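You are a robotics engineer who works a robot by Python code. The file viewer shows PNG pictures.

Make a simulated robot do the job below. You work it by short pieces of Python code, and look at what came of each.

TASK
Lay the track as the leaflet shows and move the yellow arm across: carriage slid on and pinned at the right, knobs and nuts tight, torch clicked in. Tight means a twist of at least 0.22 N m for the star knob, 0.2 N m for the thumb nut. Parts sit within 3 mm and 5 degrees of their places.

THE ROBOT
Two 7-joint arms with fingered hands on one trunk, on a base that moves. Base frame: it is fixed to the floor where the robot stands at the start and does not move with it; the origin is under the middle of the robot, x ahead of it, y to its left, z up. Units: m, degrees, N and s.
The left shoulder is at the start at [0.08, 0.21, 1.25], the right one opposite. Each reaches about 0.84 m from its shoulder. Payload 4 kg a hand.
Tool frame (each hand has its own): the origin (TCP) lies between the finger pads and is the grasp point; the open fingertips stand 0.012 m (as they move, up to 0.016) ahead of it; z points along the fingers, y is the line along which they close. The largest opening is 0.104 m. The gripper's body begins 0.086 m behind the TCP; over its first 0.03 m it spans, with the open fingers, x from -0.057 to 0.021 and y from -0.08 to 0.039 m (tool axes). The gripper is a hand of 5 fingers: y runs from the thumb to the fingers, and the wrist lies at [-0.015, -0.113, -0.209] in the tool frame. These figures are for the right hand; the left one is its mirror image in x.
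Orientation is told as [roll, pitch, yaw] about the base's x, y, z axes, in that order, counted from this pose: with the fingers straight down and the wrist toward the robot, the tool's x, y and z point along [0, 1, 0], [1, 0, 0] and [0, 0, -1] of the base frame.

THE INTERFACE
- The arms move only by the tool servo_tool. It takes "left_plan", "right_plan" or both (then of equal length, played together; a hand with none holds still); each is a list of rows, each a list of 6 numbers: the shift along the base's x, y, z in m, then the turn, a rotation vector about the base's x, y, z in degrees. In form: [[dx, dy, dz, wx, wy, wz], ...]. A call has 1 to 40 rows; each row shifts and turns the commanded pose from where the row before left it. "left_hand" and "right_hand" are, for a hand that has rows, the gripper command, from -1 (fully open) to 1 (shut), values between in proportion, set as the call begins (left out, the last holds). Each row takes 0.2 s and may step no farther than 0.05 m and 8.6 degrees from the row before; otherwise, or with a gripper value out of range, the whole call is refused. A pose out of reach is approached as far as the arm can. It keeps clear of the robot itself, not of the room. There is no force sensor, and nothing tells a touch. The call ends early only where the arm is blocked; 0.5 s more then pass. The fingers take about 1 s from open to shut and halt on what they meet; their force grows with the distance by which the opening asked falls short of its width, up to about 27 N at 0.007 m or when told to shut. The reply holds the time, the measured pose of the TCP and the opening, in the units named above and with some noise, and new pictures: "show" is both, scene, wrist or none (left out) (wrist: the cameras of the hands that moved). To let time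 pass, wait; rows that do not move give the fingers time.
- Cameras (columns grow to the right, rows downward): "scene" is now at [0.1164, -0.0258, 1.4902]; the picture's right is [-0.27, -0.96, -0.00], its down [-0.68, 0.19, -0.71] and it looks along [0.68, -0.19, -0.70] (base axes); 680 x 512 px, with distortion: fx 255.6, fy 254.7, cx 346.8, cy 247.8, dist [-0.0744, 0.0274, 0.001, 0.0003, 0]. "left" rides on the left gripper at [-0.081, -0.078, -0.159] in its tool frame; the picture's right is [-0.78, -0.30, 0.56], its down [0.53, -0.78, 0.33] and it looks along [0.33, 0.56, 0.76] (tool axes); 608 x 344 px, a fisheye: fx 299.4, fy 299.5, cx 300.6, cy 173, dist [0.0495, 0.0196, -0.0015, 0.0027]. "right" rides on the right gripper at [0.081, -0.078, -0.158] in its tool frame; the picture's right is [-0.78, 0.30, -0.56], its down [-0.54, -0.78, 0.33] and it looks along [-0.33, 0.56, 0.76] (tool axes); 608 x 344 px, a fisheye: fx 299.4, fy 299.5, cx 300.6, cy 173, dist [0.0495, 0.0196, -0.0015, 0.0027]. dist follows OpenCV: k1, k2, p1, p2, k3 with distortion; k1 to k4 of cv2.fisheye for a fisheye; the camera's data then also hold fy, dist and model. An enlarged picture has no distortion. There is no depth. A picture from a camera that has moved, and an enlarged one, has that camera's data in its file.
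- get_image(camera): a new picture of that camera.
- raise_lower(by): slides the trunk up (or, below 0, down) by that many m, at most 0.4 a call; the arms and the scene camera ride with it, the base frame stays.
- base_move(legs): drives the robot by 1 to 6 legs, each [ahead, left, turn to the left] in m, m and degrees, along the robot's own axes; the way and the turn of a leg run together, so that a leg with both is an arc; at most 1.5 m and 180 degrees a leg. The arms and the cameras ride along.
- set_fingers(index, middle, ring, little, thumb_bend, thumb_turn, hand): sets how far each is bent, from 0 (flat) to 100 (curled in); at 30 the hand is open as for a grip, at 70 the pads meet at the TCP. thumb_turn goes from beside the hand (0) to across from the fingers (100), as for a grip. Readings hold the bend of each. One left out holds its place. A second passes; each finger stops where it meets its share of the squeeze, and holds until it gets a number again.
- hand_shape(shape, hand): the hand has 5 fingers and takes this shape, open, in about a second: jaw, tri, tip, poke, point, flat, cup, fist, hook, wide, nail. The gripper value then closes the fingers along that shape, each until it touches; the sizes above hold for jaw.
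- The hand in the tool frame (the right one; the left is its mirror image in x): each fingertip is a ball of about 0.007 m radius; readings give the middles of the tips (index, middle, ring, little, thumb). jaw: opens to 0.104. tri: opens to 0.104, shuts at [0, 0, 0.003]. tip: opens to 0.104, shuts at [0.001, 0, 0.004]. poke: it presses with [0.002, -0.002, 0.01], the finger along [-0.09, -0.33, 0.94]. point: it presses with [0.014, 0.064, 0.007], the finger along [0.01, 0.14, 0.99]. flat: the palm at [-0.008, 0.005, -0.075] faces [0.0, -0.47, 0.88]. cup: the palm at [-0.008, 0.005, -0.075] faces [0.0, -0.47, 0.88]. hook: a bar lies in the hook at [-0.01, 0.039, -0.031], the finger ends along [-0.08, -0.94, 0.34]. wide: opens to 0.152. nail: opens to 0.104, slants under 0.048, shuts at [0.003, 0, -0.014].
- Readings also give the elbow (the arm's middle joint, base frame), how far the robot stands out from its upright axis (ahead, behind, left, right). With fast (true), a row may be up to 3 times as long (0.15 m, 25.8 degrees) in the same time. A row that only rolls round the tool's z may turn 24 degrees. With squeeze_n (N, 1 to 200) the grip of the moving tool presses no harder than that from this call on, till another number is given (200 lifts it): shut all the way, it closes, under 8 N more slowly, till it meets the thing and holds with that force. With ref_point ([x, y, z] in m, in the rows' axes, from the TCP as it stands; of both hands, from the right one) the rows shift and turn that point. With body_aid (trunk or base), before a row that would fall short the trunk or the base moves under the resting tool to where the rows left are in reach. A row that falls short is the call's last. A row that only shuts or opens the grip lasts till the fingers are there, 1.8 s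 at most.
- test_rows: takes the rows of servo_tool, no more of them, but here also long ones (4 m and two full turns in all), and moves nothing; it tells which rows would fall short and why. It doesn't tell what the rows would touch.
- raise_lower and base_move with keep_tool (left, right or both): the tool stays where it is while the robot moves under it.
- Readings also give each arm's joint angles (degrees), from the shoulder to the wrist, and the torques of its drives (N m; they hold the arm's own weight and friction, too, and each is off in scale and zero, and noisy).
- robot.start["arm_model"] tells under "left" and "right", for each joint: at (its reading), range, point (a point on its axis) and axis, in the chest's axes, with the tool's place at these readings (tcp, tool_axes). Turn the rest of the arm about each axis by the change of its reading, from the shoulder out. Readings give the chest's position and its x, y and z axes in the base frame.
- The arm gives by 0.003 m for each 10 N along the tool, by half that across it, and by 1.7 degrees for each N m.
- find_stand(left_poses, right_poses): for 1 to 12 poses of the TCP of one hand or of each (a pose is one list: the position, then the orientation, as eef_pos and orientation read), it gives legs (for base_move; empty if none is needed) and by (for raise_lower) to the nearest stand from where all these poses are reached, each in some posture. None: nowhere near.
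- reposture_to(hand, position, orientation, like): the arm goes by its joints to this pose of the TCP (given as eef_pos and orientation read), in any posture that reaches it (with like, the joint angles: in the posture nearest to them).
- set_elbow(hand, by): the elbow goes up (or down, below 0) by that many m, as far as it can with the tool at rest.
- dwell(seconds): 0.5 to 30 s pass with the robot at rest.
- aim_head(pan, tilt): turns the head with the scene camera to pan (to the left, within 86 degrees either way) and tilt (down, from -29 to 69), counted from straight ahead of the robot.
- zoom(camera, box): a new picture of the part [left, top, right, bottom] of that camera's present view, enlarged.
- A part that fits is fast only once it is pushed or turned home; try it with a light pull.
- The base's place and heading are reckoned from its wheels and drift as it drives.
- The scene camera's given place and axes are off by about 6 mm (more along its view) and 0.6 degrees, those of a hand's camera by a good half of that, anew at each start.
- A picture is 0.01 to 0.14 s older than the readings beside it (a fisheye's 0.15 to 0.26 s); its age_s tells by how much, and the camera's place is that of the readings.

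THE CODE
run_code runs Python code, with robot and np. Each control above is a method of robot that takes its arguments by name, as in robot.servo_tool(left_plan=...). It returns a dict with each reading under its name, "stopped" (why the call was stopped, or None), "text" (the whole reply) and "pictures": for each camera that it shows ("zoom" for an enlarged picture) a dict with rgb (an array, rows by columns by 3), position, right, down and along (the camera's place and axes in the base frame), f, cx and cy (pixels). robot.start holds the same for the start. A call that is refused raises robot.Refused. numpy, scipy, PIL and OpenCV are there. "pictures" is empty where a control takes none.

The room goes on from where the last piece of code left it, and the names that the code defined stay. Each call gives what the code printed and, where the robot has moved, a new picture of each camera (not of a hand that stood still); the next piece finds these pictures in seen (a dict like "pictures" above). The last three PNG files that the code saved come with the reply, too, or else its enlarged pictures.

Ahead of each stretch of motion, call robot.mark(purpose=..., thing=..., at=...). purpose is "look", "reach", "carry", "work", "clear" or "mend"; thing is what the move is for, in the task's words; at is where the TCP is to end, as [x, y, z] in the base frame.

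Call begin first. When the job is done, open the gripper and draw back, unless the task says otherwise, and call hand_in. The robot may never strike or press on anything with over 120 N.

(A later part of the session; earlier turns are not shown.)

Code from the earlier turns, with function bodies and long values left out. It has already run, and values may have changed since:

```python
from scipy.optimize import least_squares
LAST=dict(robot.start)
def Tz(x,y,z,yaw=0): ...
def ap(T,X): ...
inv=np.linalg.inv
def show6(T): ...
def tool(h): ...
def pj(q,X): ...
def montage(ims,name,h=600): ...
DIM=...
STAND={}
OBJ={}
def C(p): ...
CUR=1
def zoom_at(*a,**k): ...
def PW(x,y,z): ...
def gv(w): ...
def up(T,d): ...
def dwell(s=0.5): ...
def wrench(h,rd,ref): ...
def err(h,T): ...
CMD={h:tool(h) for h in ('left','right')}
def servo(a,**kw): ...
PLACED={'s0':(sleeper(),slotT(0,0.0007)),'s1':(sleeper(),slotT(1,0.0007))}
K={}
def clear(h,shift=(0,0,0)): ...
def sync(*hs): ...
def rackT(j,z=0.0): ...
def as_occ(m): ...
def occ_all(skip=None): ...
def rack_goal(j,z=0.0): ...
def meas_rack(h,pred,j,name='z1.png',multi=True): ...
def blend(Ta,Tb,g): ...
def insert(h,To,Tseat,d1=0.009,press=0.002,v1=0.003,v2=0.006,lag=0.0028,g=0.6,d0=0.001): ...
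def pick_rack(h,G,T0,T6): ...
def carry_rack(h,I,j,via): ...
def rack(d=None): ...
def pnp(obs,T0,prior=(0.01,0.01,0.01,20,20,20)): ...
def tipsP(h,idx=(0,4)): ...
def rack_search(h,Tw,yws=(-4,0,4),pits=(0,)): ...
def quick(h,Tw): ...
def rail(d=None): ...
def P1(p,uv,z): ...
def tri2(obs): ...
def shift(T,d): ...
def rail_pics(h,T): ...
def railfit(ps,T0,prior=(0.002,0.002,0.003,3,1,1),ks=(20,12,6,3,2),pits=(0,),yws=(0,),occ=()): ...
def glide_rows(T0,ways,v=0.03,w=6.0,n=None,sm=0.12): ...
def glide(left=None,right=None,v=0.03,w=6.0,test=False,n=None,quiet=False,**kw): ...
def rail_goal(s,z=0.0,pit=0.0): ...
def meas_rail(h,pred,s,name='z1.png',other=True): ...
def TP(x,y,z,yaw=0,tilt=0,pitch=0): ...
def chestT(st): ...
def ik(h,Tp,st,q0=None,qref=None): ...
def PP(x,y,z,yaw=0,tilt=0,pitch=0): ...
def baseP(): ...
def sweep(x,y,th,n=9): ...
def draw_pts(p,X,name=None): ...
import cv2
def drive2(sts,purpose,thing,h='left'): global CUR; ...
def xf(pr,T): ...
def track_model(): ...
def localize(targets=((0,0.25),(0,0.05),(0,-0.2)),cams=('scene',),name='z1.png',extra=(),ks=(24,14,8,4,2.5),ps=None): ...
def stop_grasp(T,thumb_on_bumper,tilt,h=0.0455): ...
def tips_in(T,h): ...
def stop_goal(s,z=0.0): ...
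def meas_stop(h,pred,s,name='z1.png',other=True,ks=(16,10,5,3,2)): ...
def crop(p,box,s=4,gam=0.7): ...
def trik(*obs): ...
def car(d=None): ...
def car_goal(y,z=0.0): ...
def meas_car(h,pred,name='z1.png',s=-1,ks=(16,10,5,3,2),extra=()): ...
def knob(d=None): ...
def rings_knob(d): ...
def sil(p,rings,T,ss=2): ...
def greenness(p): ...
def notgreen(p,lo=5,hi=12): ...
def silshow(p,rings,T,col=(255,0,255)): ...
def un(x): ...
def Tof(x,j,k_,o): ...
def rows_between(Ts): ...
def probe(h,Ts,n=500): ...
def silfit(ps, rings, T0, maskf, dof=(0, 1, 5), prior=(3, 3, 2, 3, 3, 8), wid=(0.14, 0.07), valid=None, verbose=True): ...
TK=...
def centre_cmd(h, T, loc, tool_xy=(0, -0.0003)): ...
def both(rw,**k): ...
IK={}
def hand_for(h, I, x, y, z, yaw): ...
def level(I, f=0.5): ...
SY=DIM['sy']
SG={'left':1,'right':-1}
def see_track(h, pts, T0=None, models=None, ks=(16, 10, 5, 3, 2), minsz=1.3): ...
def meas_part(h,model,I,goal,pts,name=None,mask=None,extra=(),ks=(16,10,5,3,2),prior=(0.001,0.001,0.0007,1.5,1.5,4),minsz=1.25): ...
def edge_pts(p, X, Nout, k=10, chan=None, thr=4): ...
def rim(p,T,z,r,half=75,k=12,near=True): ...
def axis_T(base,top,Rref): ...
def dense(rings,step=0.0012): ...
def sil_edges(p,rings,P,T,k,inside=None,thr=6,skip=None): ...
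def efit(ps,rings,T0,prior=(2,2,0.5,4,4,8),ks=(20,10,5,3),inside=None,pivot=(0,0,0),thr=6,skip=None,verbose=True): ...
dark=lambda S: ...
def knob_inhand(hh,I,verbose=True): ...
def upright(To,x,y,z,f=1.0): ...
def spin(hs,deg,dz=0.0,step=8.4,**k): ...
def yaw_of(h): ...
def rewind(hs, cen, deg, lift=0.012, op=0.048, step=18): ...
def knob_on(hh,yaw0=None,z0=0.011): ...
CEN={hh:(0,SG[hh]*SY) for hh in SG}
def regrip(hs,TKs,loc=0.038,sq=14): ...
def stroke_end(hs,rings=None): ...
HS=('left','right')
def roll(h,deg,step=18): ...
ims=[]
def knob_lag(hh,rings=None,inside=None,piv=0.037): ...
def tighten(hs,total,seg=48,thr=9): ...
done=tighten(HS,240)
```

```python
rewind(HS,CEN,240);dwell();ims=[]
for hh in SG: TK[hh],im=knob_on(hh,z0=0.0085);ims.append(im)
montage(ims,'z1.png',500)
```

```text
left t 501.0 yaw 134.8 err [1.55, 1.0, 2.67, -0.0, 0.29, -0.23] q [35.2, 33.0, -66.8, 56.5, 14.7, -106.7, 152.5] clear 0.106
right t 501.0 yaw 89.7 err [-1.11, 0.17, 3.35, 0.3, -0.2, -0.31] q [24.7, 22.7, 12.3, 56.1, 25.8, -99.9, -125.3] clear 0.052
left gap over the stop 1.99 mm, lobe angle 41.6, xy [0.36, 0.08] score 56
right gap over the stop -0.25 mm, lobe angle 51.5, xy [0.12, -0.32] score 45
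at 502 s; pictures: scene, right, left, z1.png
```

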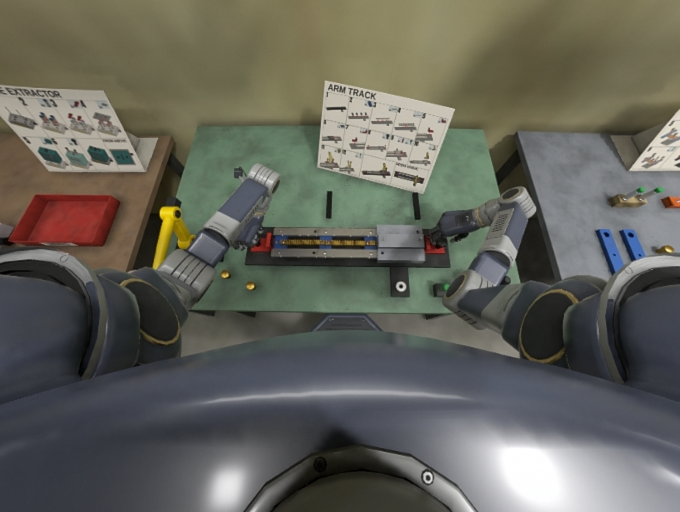

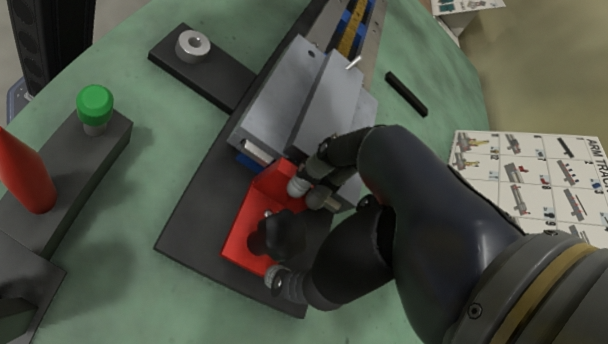

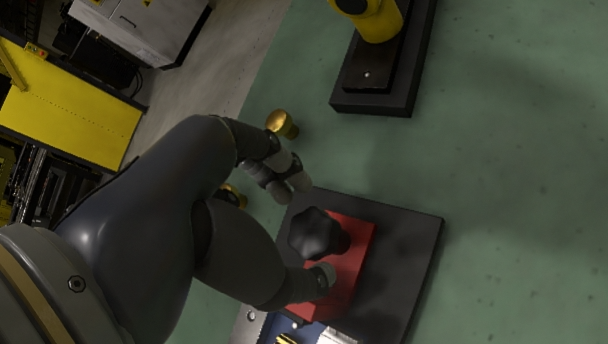

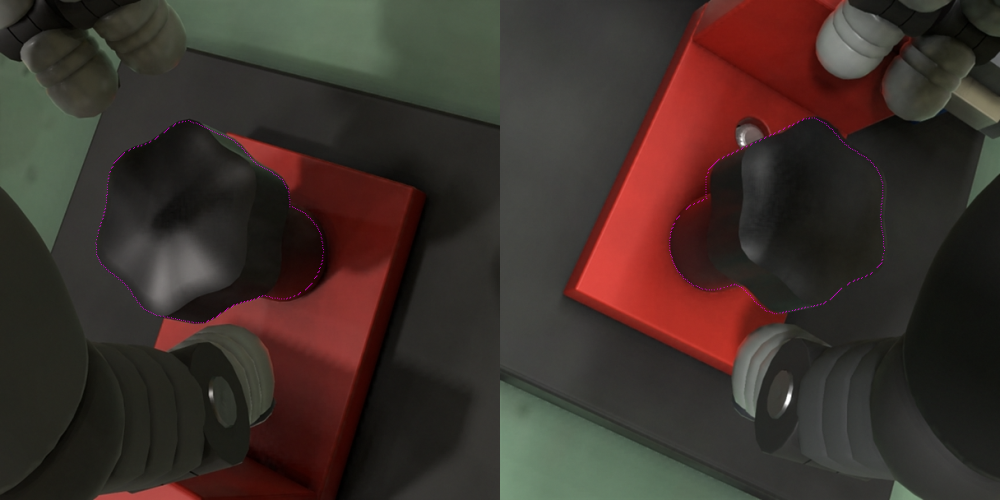

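```python
regrip(HS,TK,sq=22)
for hh in HS: IK[hh]=inv(tool(hh))@TK[hh]
done=tighten(HS,240);print(done)
```

```text
gripped [(0.026, [0.5, 1.42, 2.29]), (0.0265, [-0.16, 0.68, 2.65])]
left yaw 87 tau [0.01, -0.41, -0.44] err [1.01, 1.18, 2.16, 0.31, 0.19, -0.13]
    left lag 0.8 score 70 [[-10.5, 19.0], [9.0, 19.1], [-1.0, -22.9]]
right yaw 42 tau [1.09, -0.67, 0.3] err [-0.5, 0.14, 2.71, -0.07, -0.06, -0.31]
    right lag -0.9 score 71 [[8.8, 20.5], [-8.8, 18.7], [-0.9, -21.7]]
left yaw 39 tau [0.32, -0.38, -0.39] err [2.15, 0.94, 1.52, 0.28, -0.03, -0.43]
    left lag -0.8 score 86 [[-10.5, 19.0], [9.7, 19.1], [-0.1, -23.2]]
right yaw -7 tau [0.97, 0.36, 0.3] err [-1.22, -0.22, 2.38, -0.17, 0.22, -0.61]
    right lag -1.4 score 96 [[8.8, 20.5], [-8.8, 18.7], [1.1, -23.1]]
left yaw -9 tau [0.15, 0.63, -0.35] err [1.96, 0.56, 1.59, -0.03, -0.2, -0.43]
    left lag -4.7 score 85 [[-10.5, 19.0], [8.0, 19.8], [1.9, -22.1]]
right yaw -55 tau [0.29, 0.58, 0.28] err [-2.36, -0.3, 3.05, -0.17, 0.24, -0.61]
    right lag -2.2 score 84 [[8.8, 20.5], [-8.8, 18.7], [0.0, -21.9]]
left yaw -57 tau [-0.27, 1.54, -0.13] err [2.28, 0.56, 1.76, -0.25, -0.17, 0.07]
    left lag -2.7 score 62 [[-10.5, 19.0], [7.0, 20.2], [0.2, -23.0]]
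right yaw -103 tau [-0.31, 0.12, 0.27] err [-1.48, -0.1, 2.81, -0.45, 0.3, -0.81]
    right lag -0.9 score 76 [[9.7, 21.6], [-8.8, 18.7], [0.0, -21.9]]
left yaw -105 tau [-0.83, 2.19, -0.02] err [1.72, -0.27, 2.42, -0.69, -0.23, -0.02]
    left lag 5.6 score 63 [[-9.7, 18.6], [9.0, 17.9], [-2.9, -24.1]]
right yaw -150 tau [-0.57, -0.5, 0.27] err [-1.79, 2.02, 3.18, -0.08, 0.53, -0.41]
    right lag -1.2 score 83 [[9.7, 21.6], [-8.8, 18.7], [0.0, -21.9]]
{}
at 513 s; pictures: scene, right, left, z1.png
```

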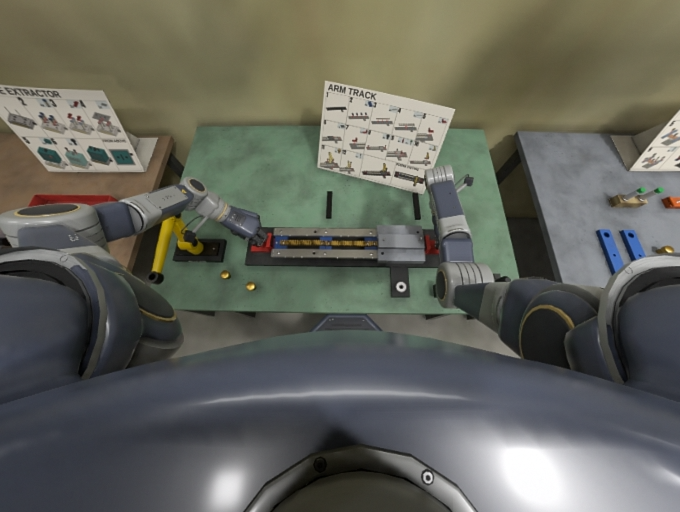

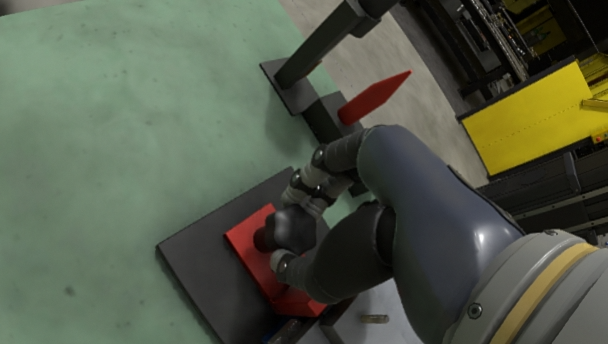

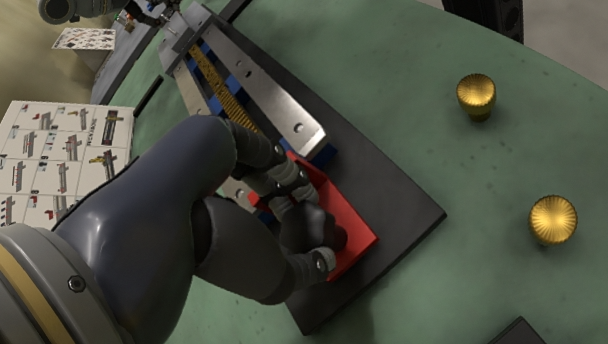

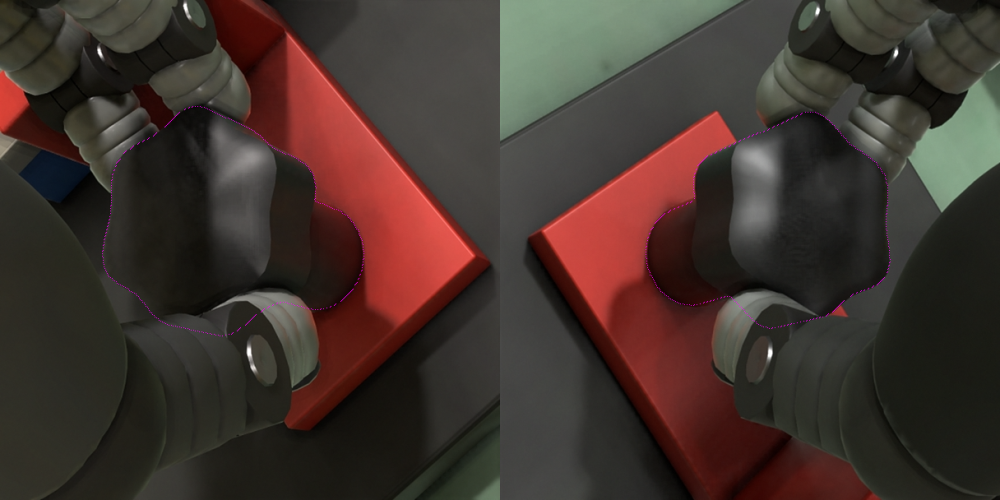

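```python
rewind(HS,CEN,240);dwell();ims=[]
for hh in SG: TK[hh],im=knob_on(hh,z0=0.008);ims.append(im)
regrip(HS,TK,sq=22)
for hh in HS: IK[hh]=inv(tool(hh))@TK[hh]
done=tighten(HS,30,seg=30);print(done)
```

```text
left t 520.3 yaw 134.7 err [0.4, 1.56, 1.92, 0.0, 0.29, -0.33] q [34.6, 32.8, -66.1, 55.9, 14.2, -106.4, 152.2] clear 0.105
right t 520.3 yaw 89.6 err [0.24, 1.17, 3.88, 0.3, 0.2, -0.41] q [23.9, 23.0, 13.5, 55.7, 25.1, -100.0, -125.1] clear 0.054
left gap over the stop 0.69 mm, lobe angle 43.9, xy [0.16, 0.34] score 70
right gap over the stop -1.47 mm, lobe angle 50.0, xy [0.07, -0.24] score 47
gripped [(0.0244, [0.44, 2.67, 2.79]), (0.0267, [-0.77, 0.27, 3.65])]
left yaw 105 tau [-0.07, -1.08, -0.37] err [0.89, 2.29, 2.89, 0.0, 0.0, -0.23]
    left lag 1.3 score 73 [[-8.1, 19.9], [9.2, 19.4], [-0.3, -23.2]]
right yaw 59 tau [0.72, -0.14, 0.14] err [-0.55, 0.24, 3.75, 0.04, -0.13, -0.51]
    right lag 1.0 score 68 [[9.1, 19.4], [-9.0, 20.2], [-1.0, -22.9]]
{}
at 525 s; pictures: scene, right, left, z1.png
```

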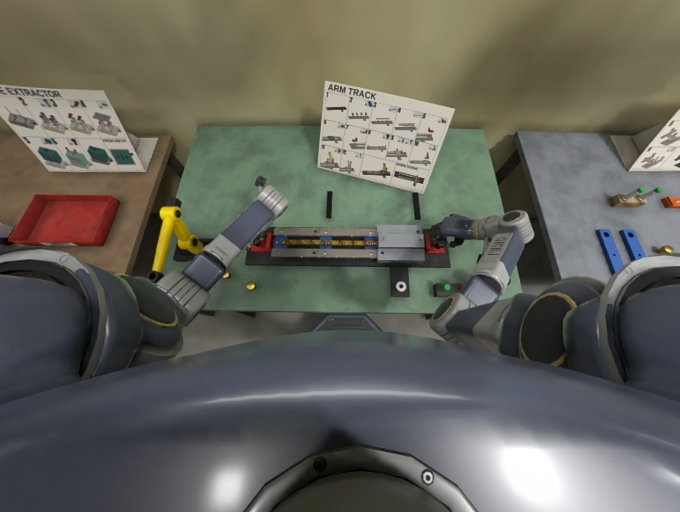

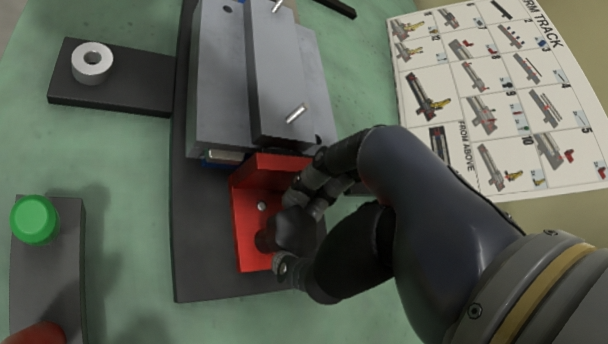

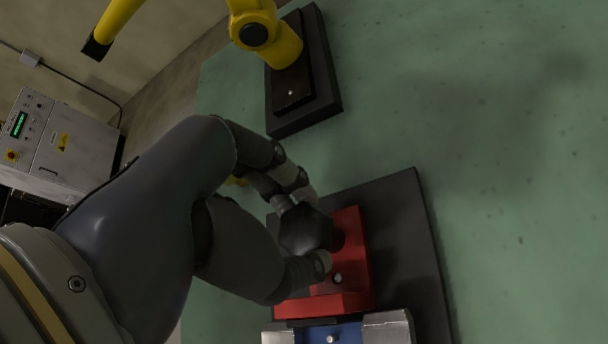

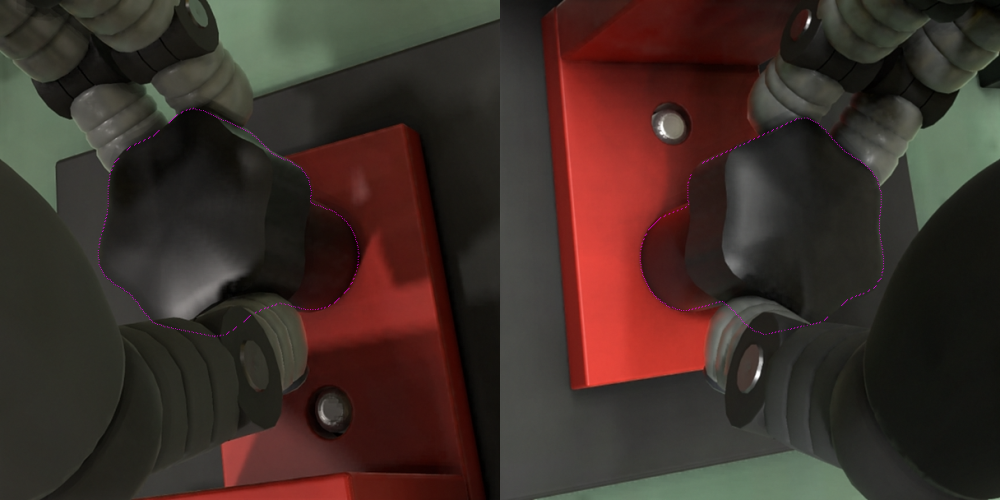

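```python
done=tighten(HS,210,seg=42);print(done)
```

```text
left yaw 63 tau [-0.31, -0.67, -0.35] err [2.08, 2.81, 2.54, -0.0, -0.22, -0.43]
    left lag 0.2 score 75 [[-8.1, 19.9], [7.3, 20.3], [-0.3, -23.2]]
right yaw 17 tau [1.07, 0.28, 0.22] err [-0.27, 0.34, 3.9, 0.13, -0.06, -0.61]
    right lag -0.1 score 83 [[9.1, 19.4], [-8.9, 19.2], [-0.6, -22.8]]
left yaw 21 tau [-0.32, -0.3, -0.37] err [1.09, 1.09, 2.18, 0.04, -0.09, -0.33]
    left lag -0.9 score 89 [[-8.1, 19.9], [7.3, 20.3], [-0.3, -22.7]]
right yaw -25 tau [0.57, 0.72, 0.31] err [-0.23, 0.24, 3.94, -0.17, -0.14, -0.61]
    right lag -0.7 score 90 [[9.1, 19.4], [-8.7, 19.7], [-0.9, -22.0]]
left yaw -21 tau [-0.26, -0.03, -0.31] err [-0.34, -0.89, 2.93, 0.07, 0.18, -0.43]
    left lag 1.1 score 71 [[-8.1, 19.9], [9.1, 20.3], [-0.8, -22.5]]
right yaw -66 tau [-0.03, -0.17, 0.19] err [-0.78, 1.21, 4.19, -0.09, -0.04, -0.31]
    right lag 2.9 score 87 [[9.1, 19.4], [-8.7, 19.7], [-1.9, -22.4]]
left yaw -63 tau [-0.18, 0.64, -0.45] err [0.68, 1.37, 2.28, -0.14, 0.04, 0.47]
    left lag 14.9 score 68 [[-7.4, 20.0], [10.0, 17.5], [-5.5, -22.1]]
right yaw -108 tau [0.67, -1.16, 0.31] err [-0.21, 1.09, 4.04, -0.35, 0.22, 0.29]
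    right lag 16.3 score 88 [[7.9, 19.8], [-7.6, 21.7], [-4.8, -22.8]]
{'left': 14.95, 'right': 16.32}
at 532 s; pictures: scene, right, left, z1.png
```

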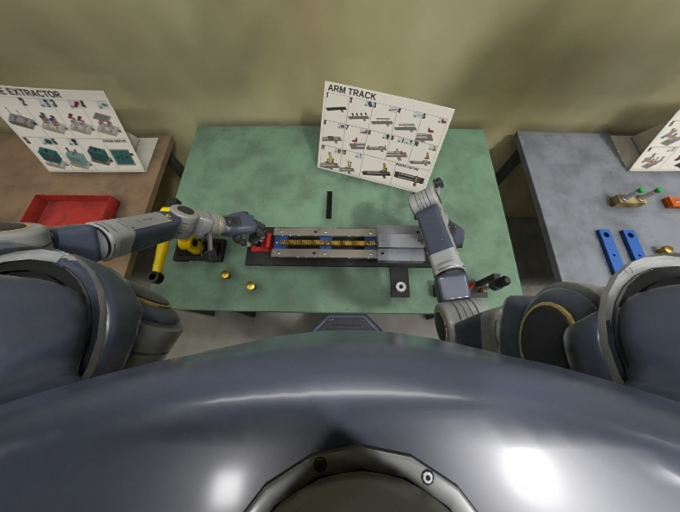

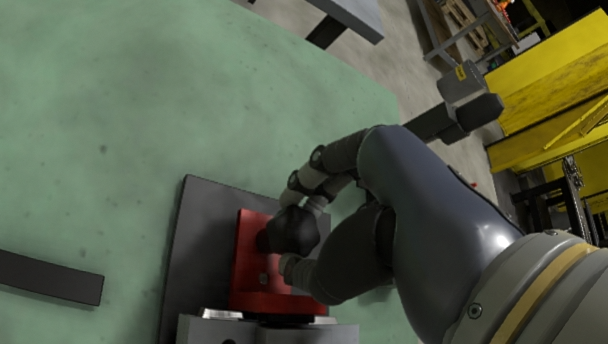

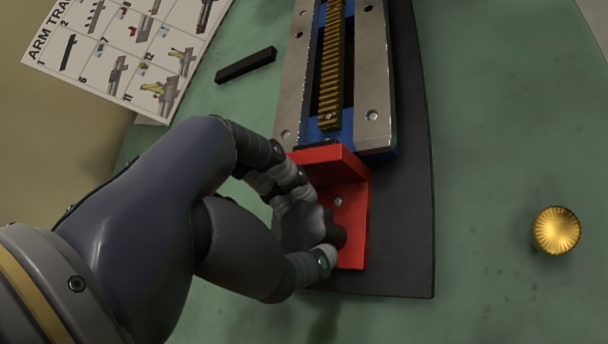

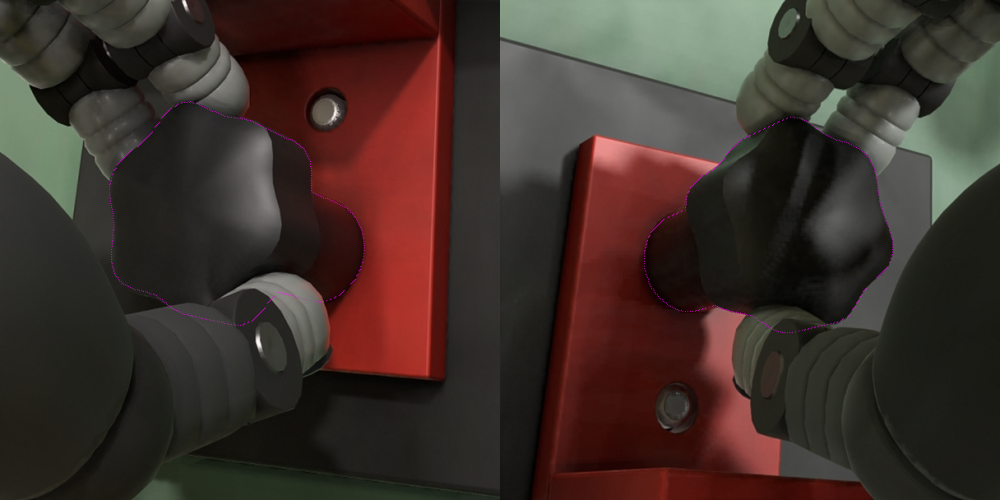

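```python
dwell()
for hh in HS: print(hh,err(hh,CMD[hh]).tolist(),LAST[hh+'_joint torques']);knob_lag(hh)
done=tighten(HS,10,seg=10,thr=60);dwell()
for hh in HS: print(hh,err(hh,CMD[hh]).tolist(),LAST[hh+'_joint torques']);knob_lag(hh)
LOADED=LAST
```

```text
left [0.39, 1.27, 2.28, -0.22, -0.0, 0.07] [1.28, 10.32, 2.27, 1.08, -0.19, 0.9, -0.52]
    left lag 14.3 score 70 [[-7.4, 20.0], [10.0, 17.5], [-5.5, -22.6]]
right [-0.56, 1.19, 4.04, -0.35, 0.21, 0.39] [-0.4, 3.87, -0.41, 5.31, 0.52, -1.02, 0.41]
    right lag 14.5 score 88 [[7.9, 19.8], [-7.6, 21.7], [-2.8, -21.8]]
left yaw -72 tau [-0.3, 0.91, -0.67] err [0.96, 1.15, 2.11, -0.16, -0.16, 0.67]
    left lag 15.7 score 59 [[-10.4, 18.6], [9.1, 19.5], [-2.9, -22.1]]
right yaw -117 tau [0.82, -1.08, 0.5] err [-0.5, 1.0, 3.97, 0.01, 0.44, 0.59]
    right lag 16.3 score 90 [[7.9, 19.8], [-7.6, 21.7], [-5.2, -21.6]]
left [0.96, 1.15, 2.11, -0.26, -0.19, 0.57] [0.78, 9.83, 2.11, 1.28, -0.21, 1.16, -0.63]
    left lag 15.6 score 64 [[-10.4, 18.6], [9.1, 19.5], [-2.9, -22.1]]
right [-1.19, 0.55, 5.07, 0.14, 0.49, 0.59] [-0.25, 6.08, 0.06, 5.73, 0.26, -0.46, 0.58]
    right lag 15.9 score 88 [[9.5, 19.2], [-8.9, 20.2], [-2.5, -22.0]]
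at 534 s; pictures: scene, right, left, z1.png
```

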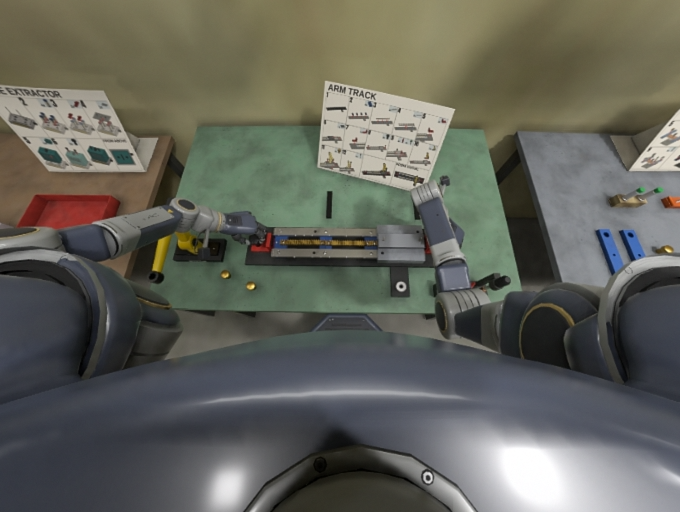

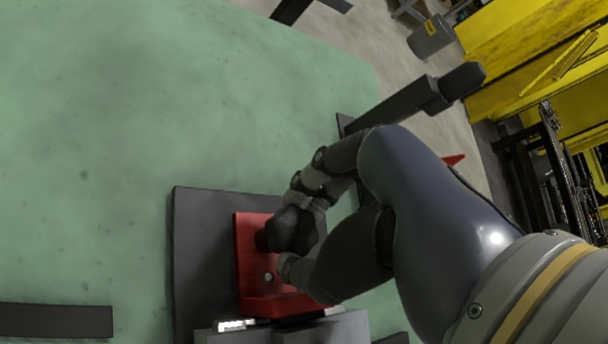

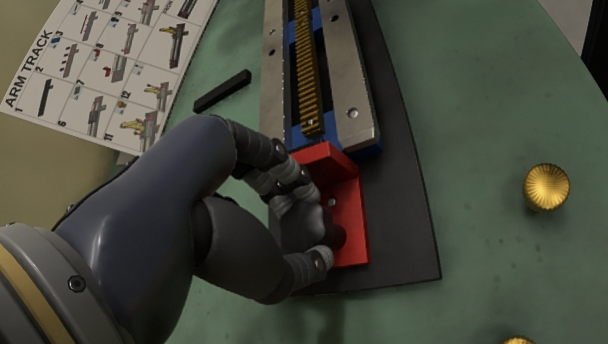

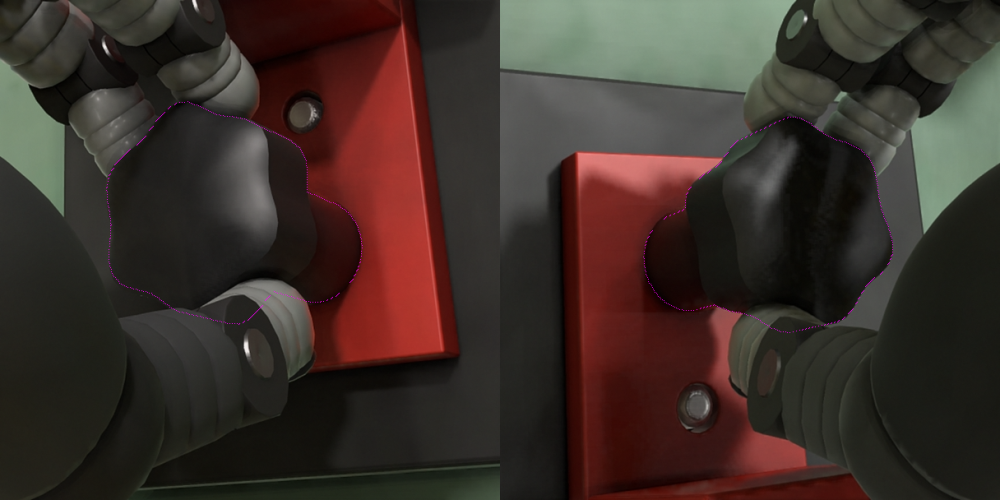

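```python
robot.mark(purpose='clear',thing='star knob',at=list(up(tool('right'),0.05)[:3,3]))
r=both([[0,0,0]],left_hand=gv(0.046),right_hand=gv(0.046))
for hh in HS:
    F,M=wrench(hh,LOADED,LAST);print(hh,'released: yaw err',err(hh,CMD[hh])[5],'torque about vertical',M.round(2),F.round(1))
print([k for k in K if 'holder' in k or 'pin' in k or 'ptr' in k or 'bush' in k])
montage([K[k]['rgb'] for k in('pin_r12','ptr_r12','bush_r12')],'z1.png',560)
montage([K[k]['rgb'] for k in('holder_l8','holder_s8','holder_r8')],'z2.png',560)
montage([K[k]['rgb'] for k in('holder_r','holder_l','holder_s9')],'z3.png',560)
```

```text
left released: yaw err -0.13 torque about vertical [ 1.06 -0.42  0.95] [-1.5 -6.7  2.2]
right released: yaw err -0.41 torque about vertical [-0.15  0.77  0.31] [ 2.2 -2.   0.5]
['bush_r', 'holder_r', 'holder_s', 'holder_l', 'holder_l8', 'holder_s8', 'holder_r8', 'bush_s8', 'holder_s9', 'bush_l11', 'pin_l11', 'bush_r11', 'holder_r12', 'pin_r12', 'bush_r12', 'ptr_r12']
at 537 s; pictures: scene, right, left, z1.png, z2.png, z3.png
```

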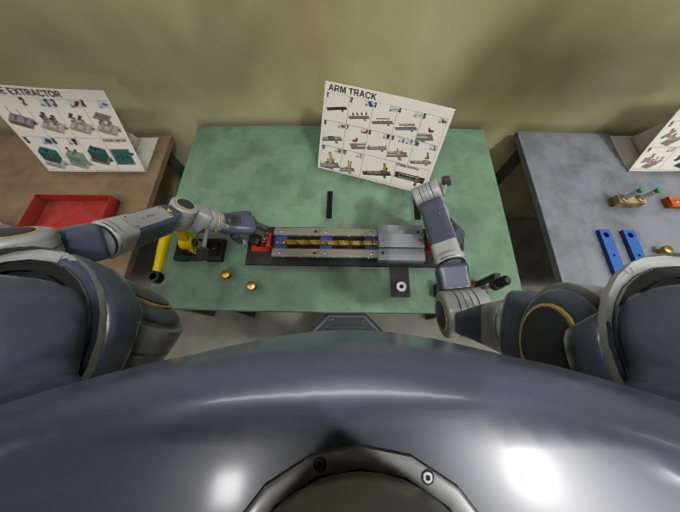

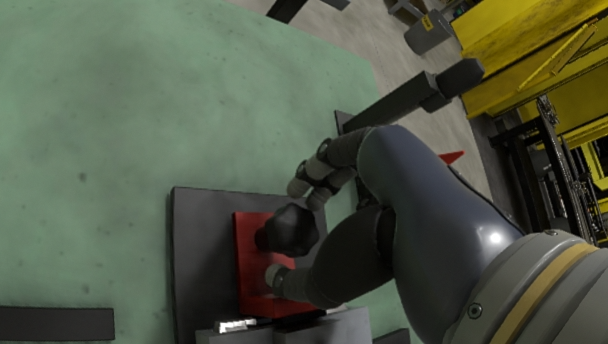

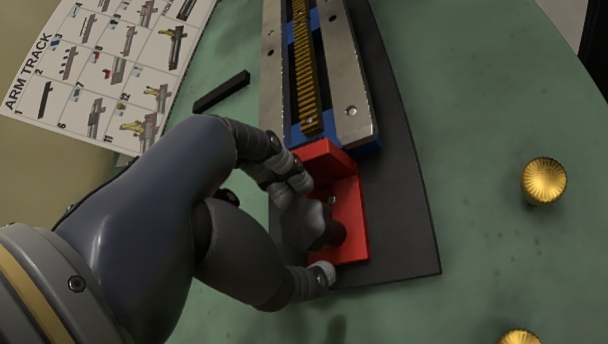

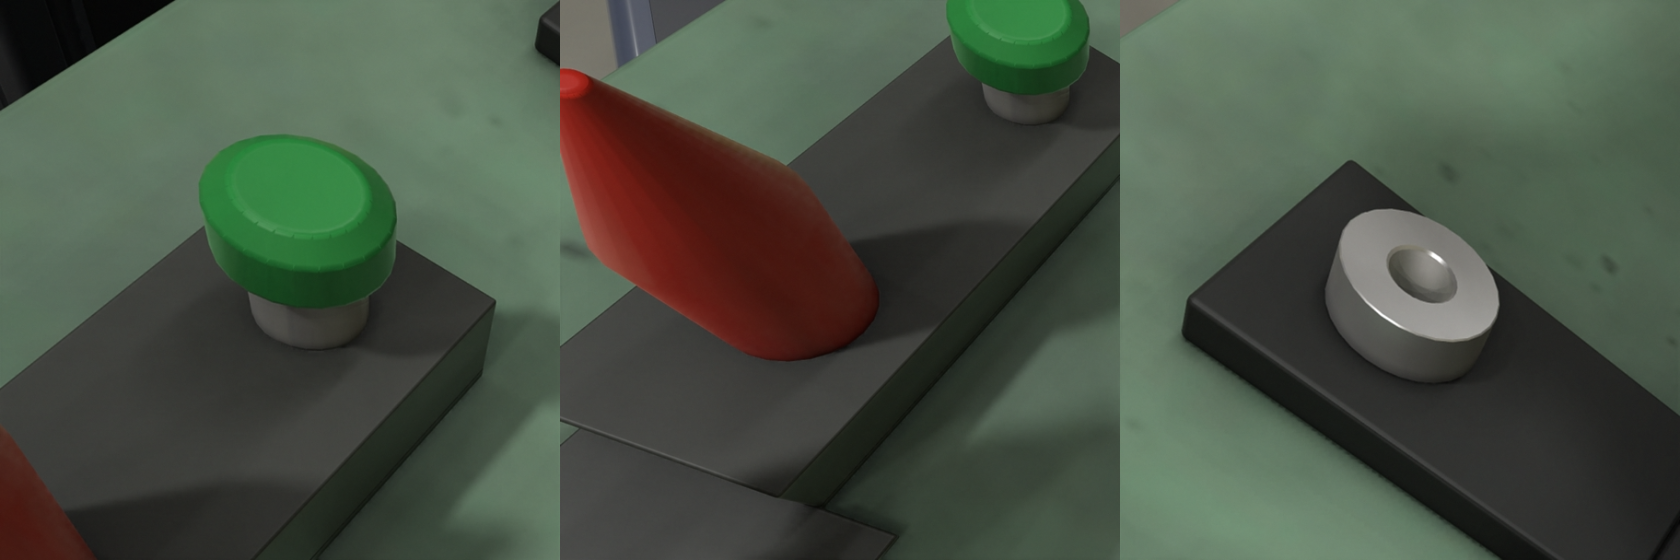

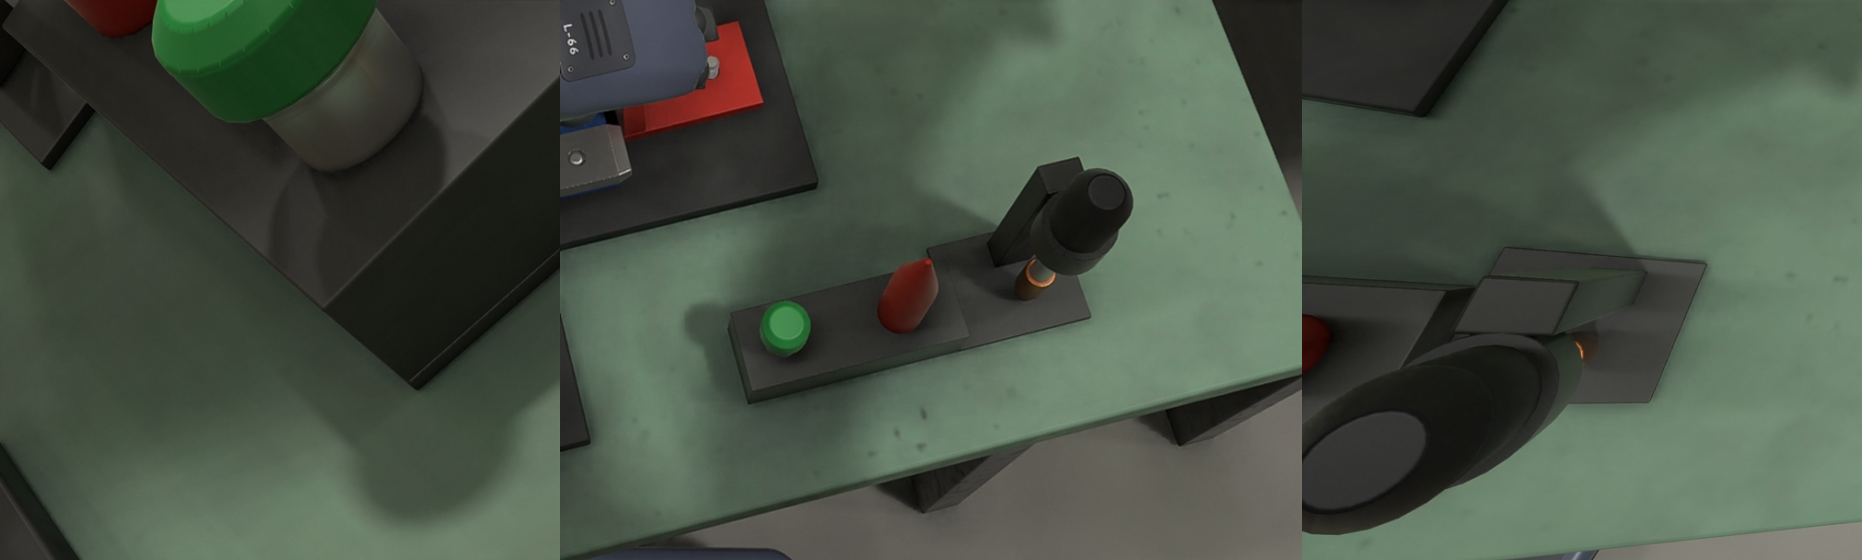

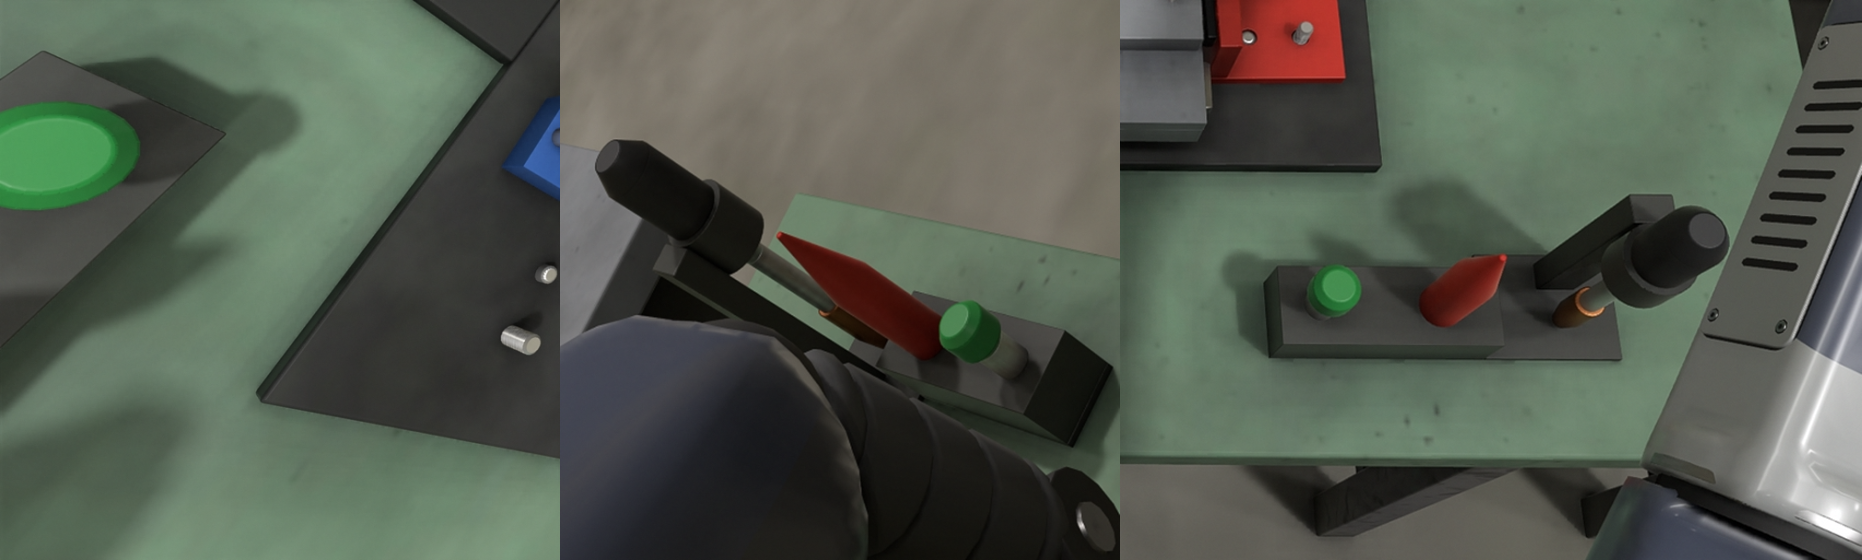

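```python
def rev(prof,n=36):
    th=np.linspace(0,2*np.pi,n,endpoint=False);return [np.c_[r*np.cos(th),r*np.sin(th),np.full(n,z)] for r,z in prof]
def revfit(ps,prof_fn,x0,pri,z0,inside=None,ks=(16,8,4,3),thr=6,vs=0.7,skip=None):
    # x = [x,y (mm, plate), dims (mm)...]; each view may be off by a little
    n=len(x0);x=np.r_[x0,np.zeros(3*len(ps))];X0=x.copy();pr=np.r_[pri,np.full(3*len(ps),vs)]
    Tj=lambda x,j:STAND[ps[j]['stand']]@Tz((x[0]+x[n+3*j])/1000,(x[1]+x[n+3*j+1])/1000,z0+x[n+3*j+2]/1000)
    def pts(x):
        pf=np.array(prof_fn(x[2:n]))/1000;f=np.linspace(0,1,14)[:-1];q=np.concatenate([a+(b-a)*f[:,None] for a,b in zip(pf[:-1],pf[1:])]+[pf[-1:]]);return np.concatenate(rev(q,120))
    from scipy.spatial import cKDTree
    for k in ks:
        P=pts(x);tr=cKDTree(P);R_=rev(np.array(prof_fn(x[2:n]))/1000,48);M=[]
        for j,p in enumerate(ps):
            X,E,V=sil_edges(p,R_,P,Tj(x,j),k,inside,thr,skip);M.append((tr.query(X)[1] if len(X) else np.zeros(0,int),E,V))
        Q=[C(p) for p in ps]
        def r_(x):
            P=pts(x);return np.concatenate([((pj(q,ap(Tj(x,j),P[i]))-E)*V).sum(1) for j,(q,(i,E,V)) in enumerate(zip(Q,M)) if len(i)])
        def f(x):
            r=r_(x);c=max(k/5,0.6);return np.r_[np.sign(r)*np.sqrt(np.log1p((r/c)**2))*0.7,(x-X0)/pr]
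        x=least_squares(f,x,x_scale=pr,max_nfev=20).x
    print('revfit',x[:n].round(2),'med',np.median(abs(r_(x))).round(2),'views',x[n:].round(1))
    R_=rev(np.array(prof_fn(x[2:n]))/1000,48);ims=[]
    for j,p in enumerate(ps):
        im=silshow(p,R_,Tj(x,j));U=pj(C(p),ap(Tj(x,j),np.concatenate(R_)));c=(U.min(0)+U.max(0))/2;w=max((U.max(0)-U.min(0)).max()*0.7,40)
        ims.append(cv2.getRectSubPix(im,(int(2*w),int(2*w)),(float(round(c[0])),float(round(c[1])))))
    return x[:n],ims
redin=lambda S:S[...,0]-S[...,1]
pin_prof=lambda d:[(d[0],0),(d[0],d[1]),(d[2],d[1]),(d[2],d[3]),(d[4],d[5])]
ptr_prof=lambda d:[(d[0],0),(d[0],d[1]),(d[2],d[3])]
xp,im1=revfit([K[k] for k in('pin_r12','holder_l8','holder_s8','holder_l','holder_s9')],pin_prof,[-147,-305,8,18,11,29,7.5,32],[3,3,2,3,2,3,2,3],0.021,ks=(24,14,8,4,3))
xq,im2=revfit([K[k] for k in('ptr_r12','holder_s8','holder_l','holder_s9')],ptr_prof,[-148,-363,10,55,1.5,89],[3,3,2,8,1,5],0.021,inside=redin,ks=(30,16,8,4,3))
xb,im3=revfit([K[k] for k in('bush_r12','bush_l11','bush_s8','bush_r11')],lambda d:[(d[0],0),(d[0],d[1])],[-137,-171,14,12],[3,3,2,3],0.0,ks=(24,14,8,4,3))
montage(im1,'z1.png',360);montage(im2,'z2.png',400);montage(im3,'z3.png',400)
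```

```text
revfit [-150.62 -300.76    7.91   21.52   11.46   33.64    9.47   36.14] med 0.33 views [-0.6  0.7 -0.8 -0.5  0.1  2.  -0.1  0.2 -0.   0.6 -1.   1.   0.5  0.3  0.1]
revfit [-150.67 -360.73   11.01   49.54    1.51   89.66] med 0.03 views [-1.5  1.3  1.7 -0.  -0.  -0.   0.7 -1.2  0.9  0.6  0.   0.2]
revfit [-141.28 -170.25   15.86   13.56] med 0.06 views [-0.3  0.8  0.8  0.  -1.1  0.7  0.4  0.2  0.  -0.4  0.1  0.4]
at 537 s; pictures: z1.png, z2.png, z3.png
```

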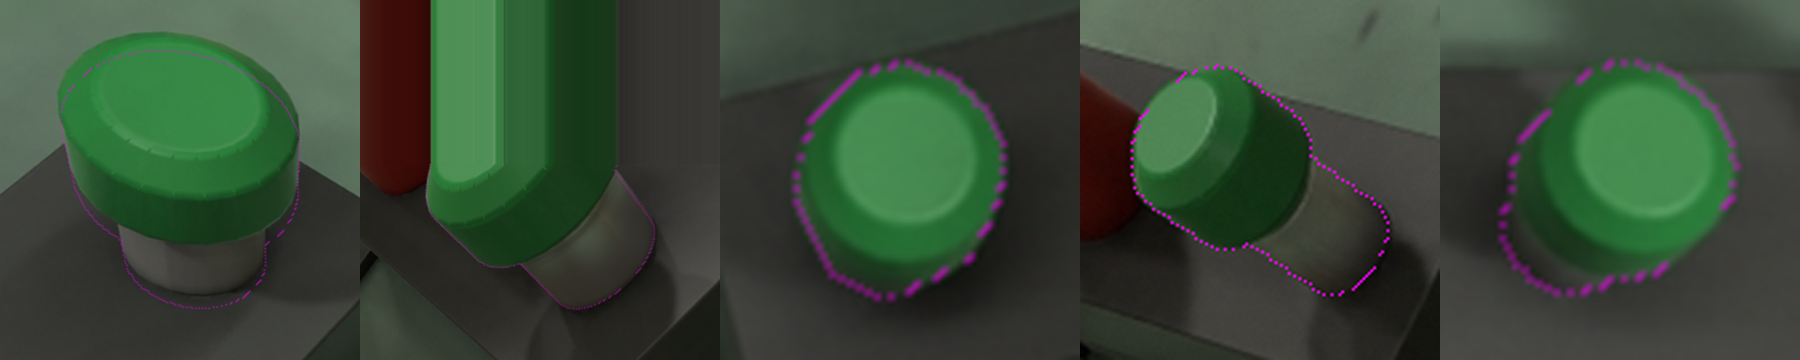

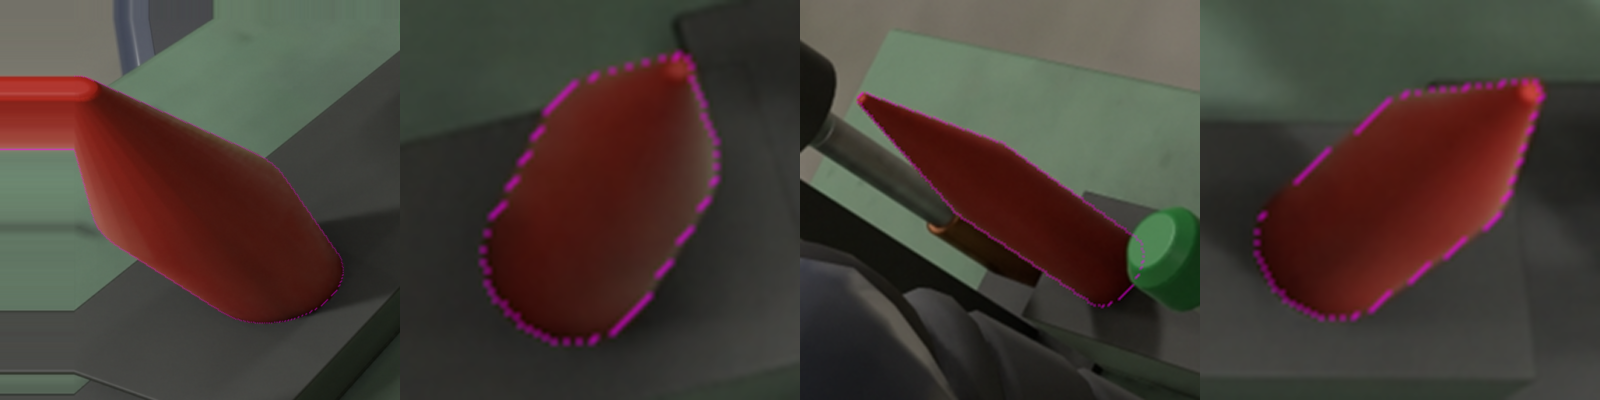

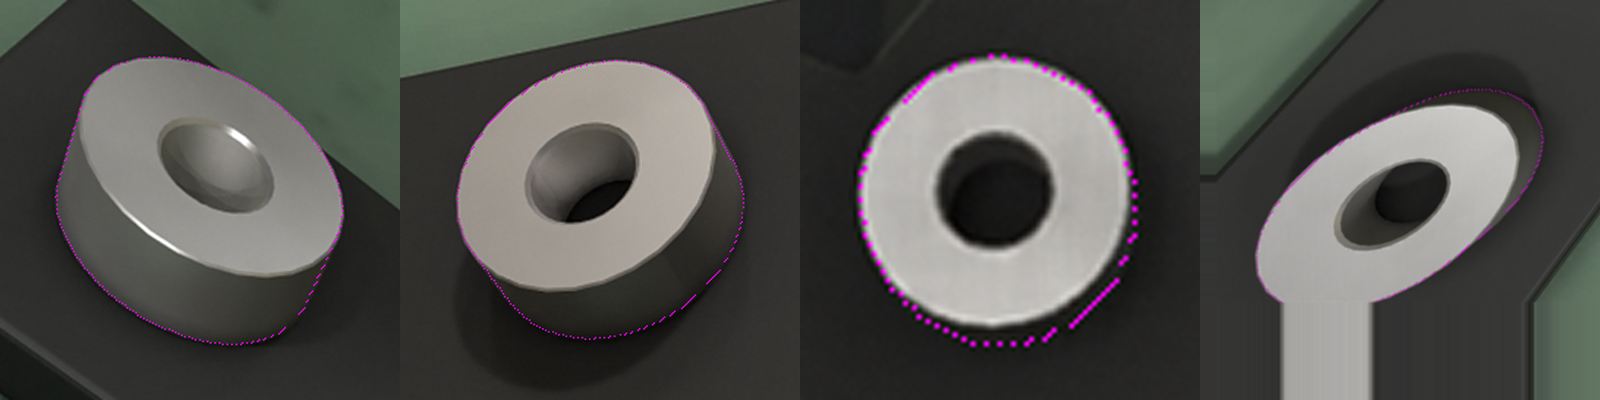

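```python
PLACED['k0']=(knob(),Tz(0,-SY,0.008,0));PLACED['k1']=(knob(),Tz(0,SY,0.008,0))
KN={k:PLACED.pop(k) for k in('k0','k1')}
PTR=[(0.011,0),(0.011,0.0495),(0.0015,0.0895)]
OBJ['PT']=Tz(-0.1503,-0.3605,0.022);OBJ['PN']=Tz(-0.1503,-0.3005,0.022)
sync('left','right')
GP=TP(-0.1503,-0.3605,0.0705,0,15)
robot.mark(purpose='reach',thing='pointer',at=list(GP[:3,3]))
wr=[up(CMD['right'],0.06),TP(-0.06,-0.31,0.145,-50,5),up(GP,0.075),up(GP,0.045)]
wl=[up(CMD['left'],0.05),TP(0.0,0.30,0.15,-72)]
if glide(left=wl,right=wr,v=0.035,w=8,right_hand=gv(0.04)):
    dwell();print(clear('left'),clear('right'))
    T0=STAND[CUR]@OBJ['PT'];p=zoom_at('right',ap(T0,[0,0,0.045]),minsz=1.3)
    TPt=efit([p],rev(PTR),T0,inside=redin,prior=(3,3,1.5,1,1,0.01),ks=(30,16,8,4,3))
    print(tips_in(TPt,'right').tolist());q=zoom_at('scene',PW(-0.15,-0.39,0.1))
    montage([silshow(p,rev(PTR),TPt),q['rgb']],'z1.png',600)
```

```text
left 21 rows t 541.3 err [-0.93, -3.61, -0.34, 0.03, 0.22, -0.3] w 0.0459 q [66.9, 81.7, -134.0, 79.8, -35.4, 36.5, 80.5] elbow [-0.222, 0.489, 0.568]
right 21 rows t 541.3 err [-0.07, 0.46, -1.23, 0.4, 0.0, -0.1] w 0.0402 q [-11.3, -44.8, 28.9, 111.2, 19.1, -32.1, -20.5] elbow [-0.545, -0.247, 0.4]
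{'upper': np.float64(0.321), 'fore': np.float64(0.121), 'hand': np.float64(0.111), 'cam': np.float64(0.155), 'tips': np.float64(0.122)} {'upper': np.float64(0.406), 'fore': np.float64(0.152), 'hand': np.float64(0.025), 'cam': np.float64(0.163), 'tips': np.float64(-0.06)}
efit [218] med 0.02 moved [-0.08  0.54  1.05  0.02 -0.04 -0.  ]
[[26.8, 6.9, 85.1], [26.8, -9.9, 89.9], [-28.6, -0.2, 88.8]]
at 542 s; pictures: scene, right, left, z1.png
```

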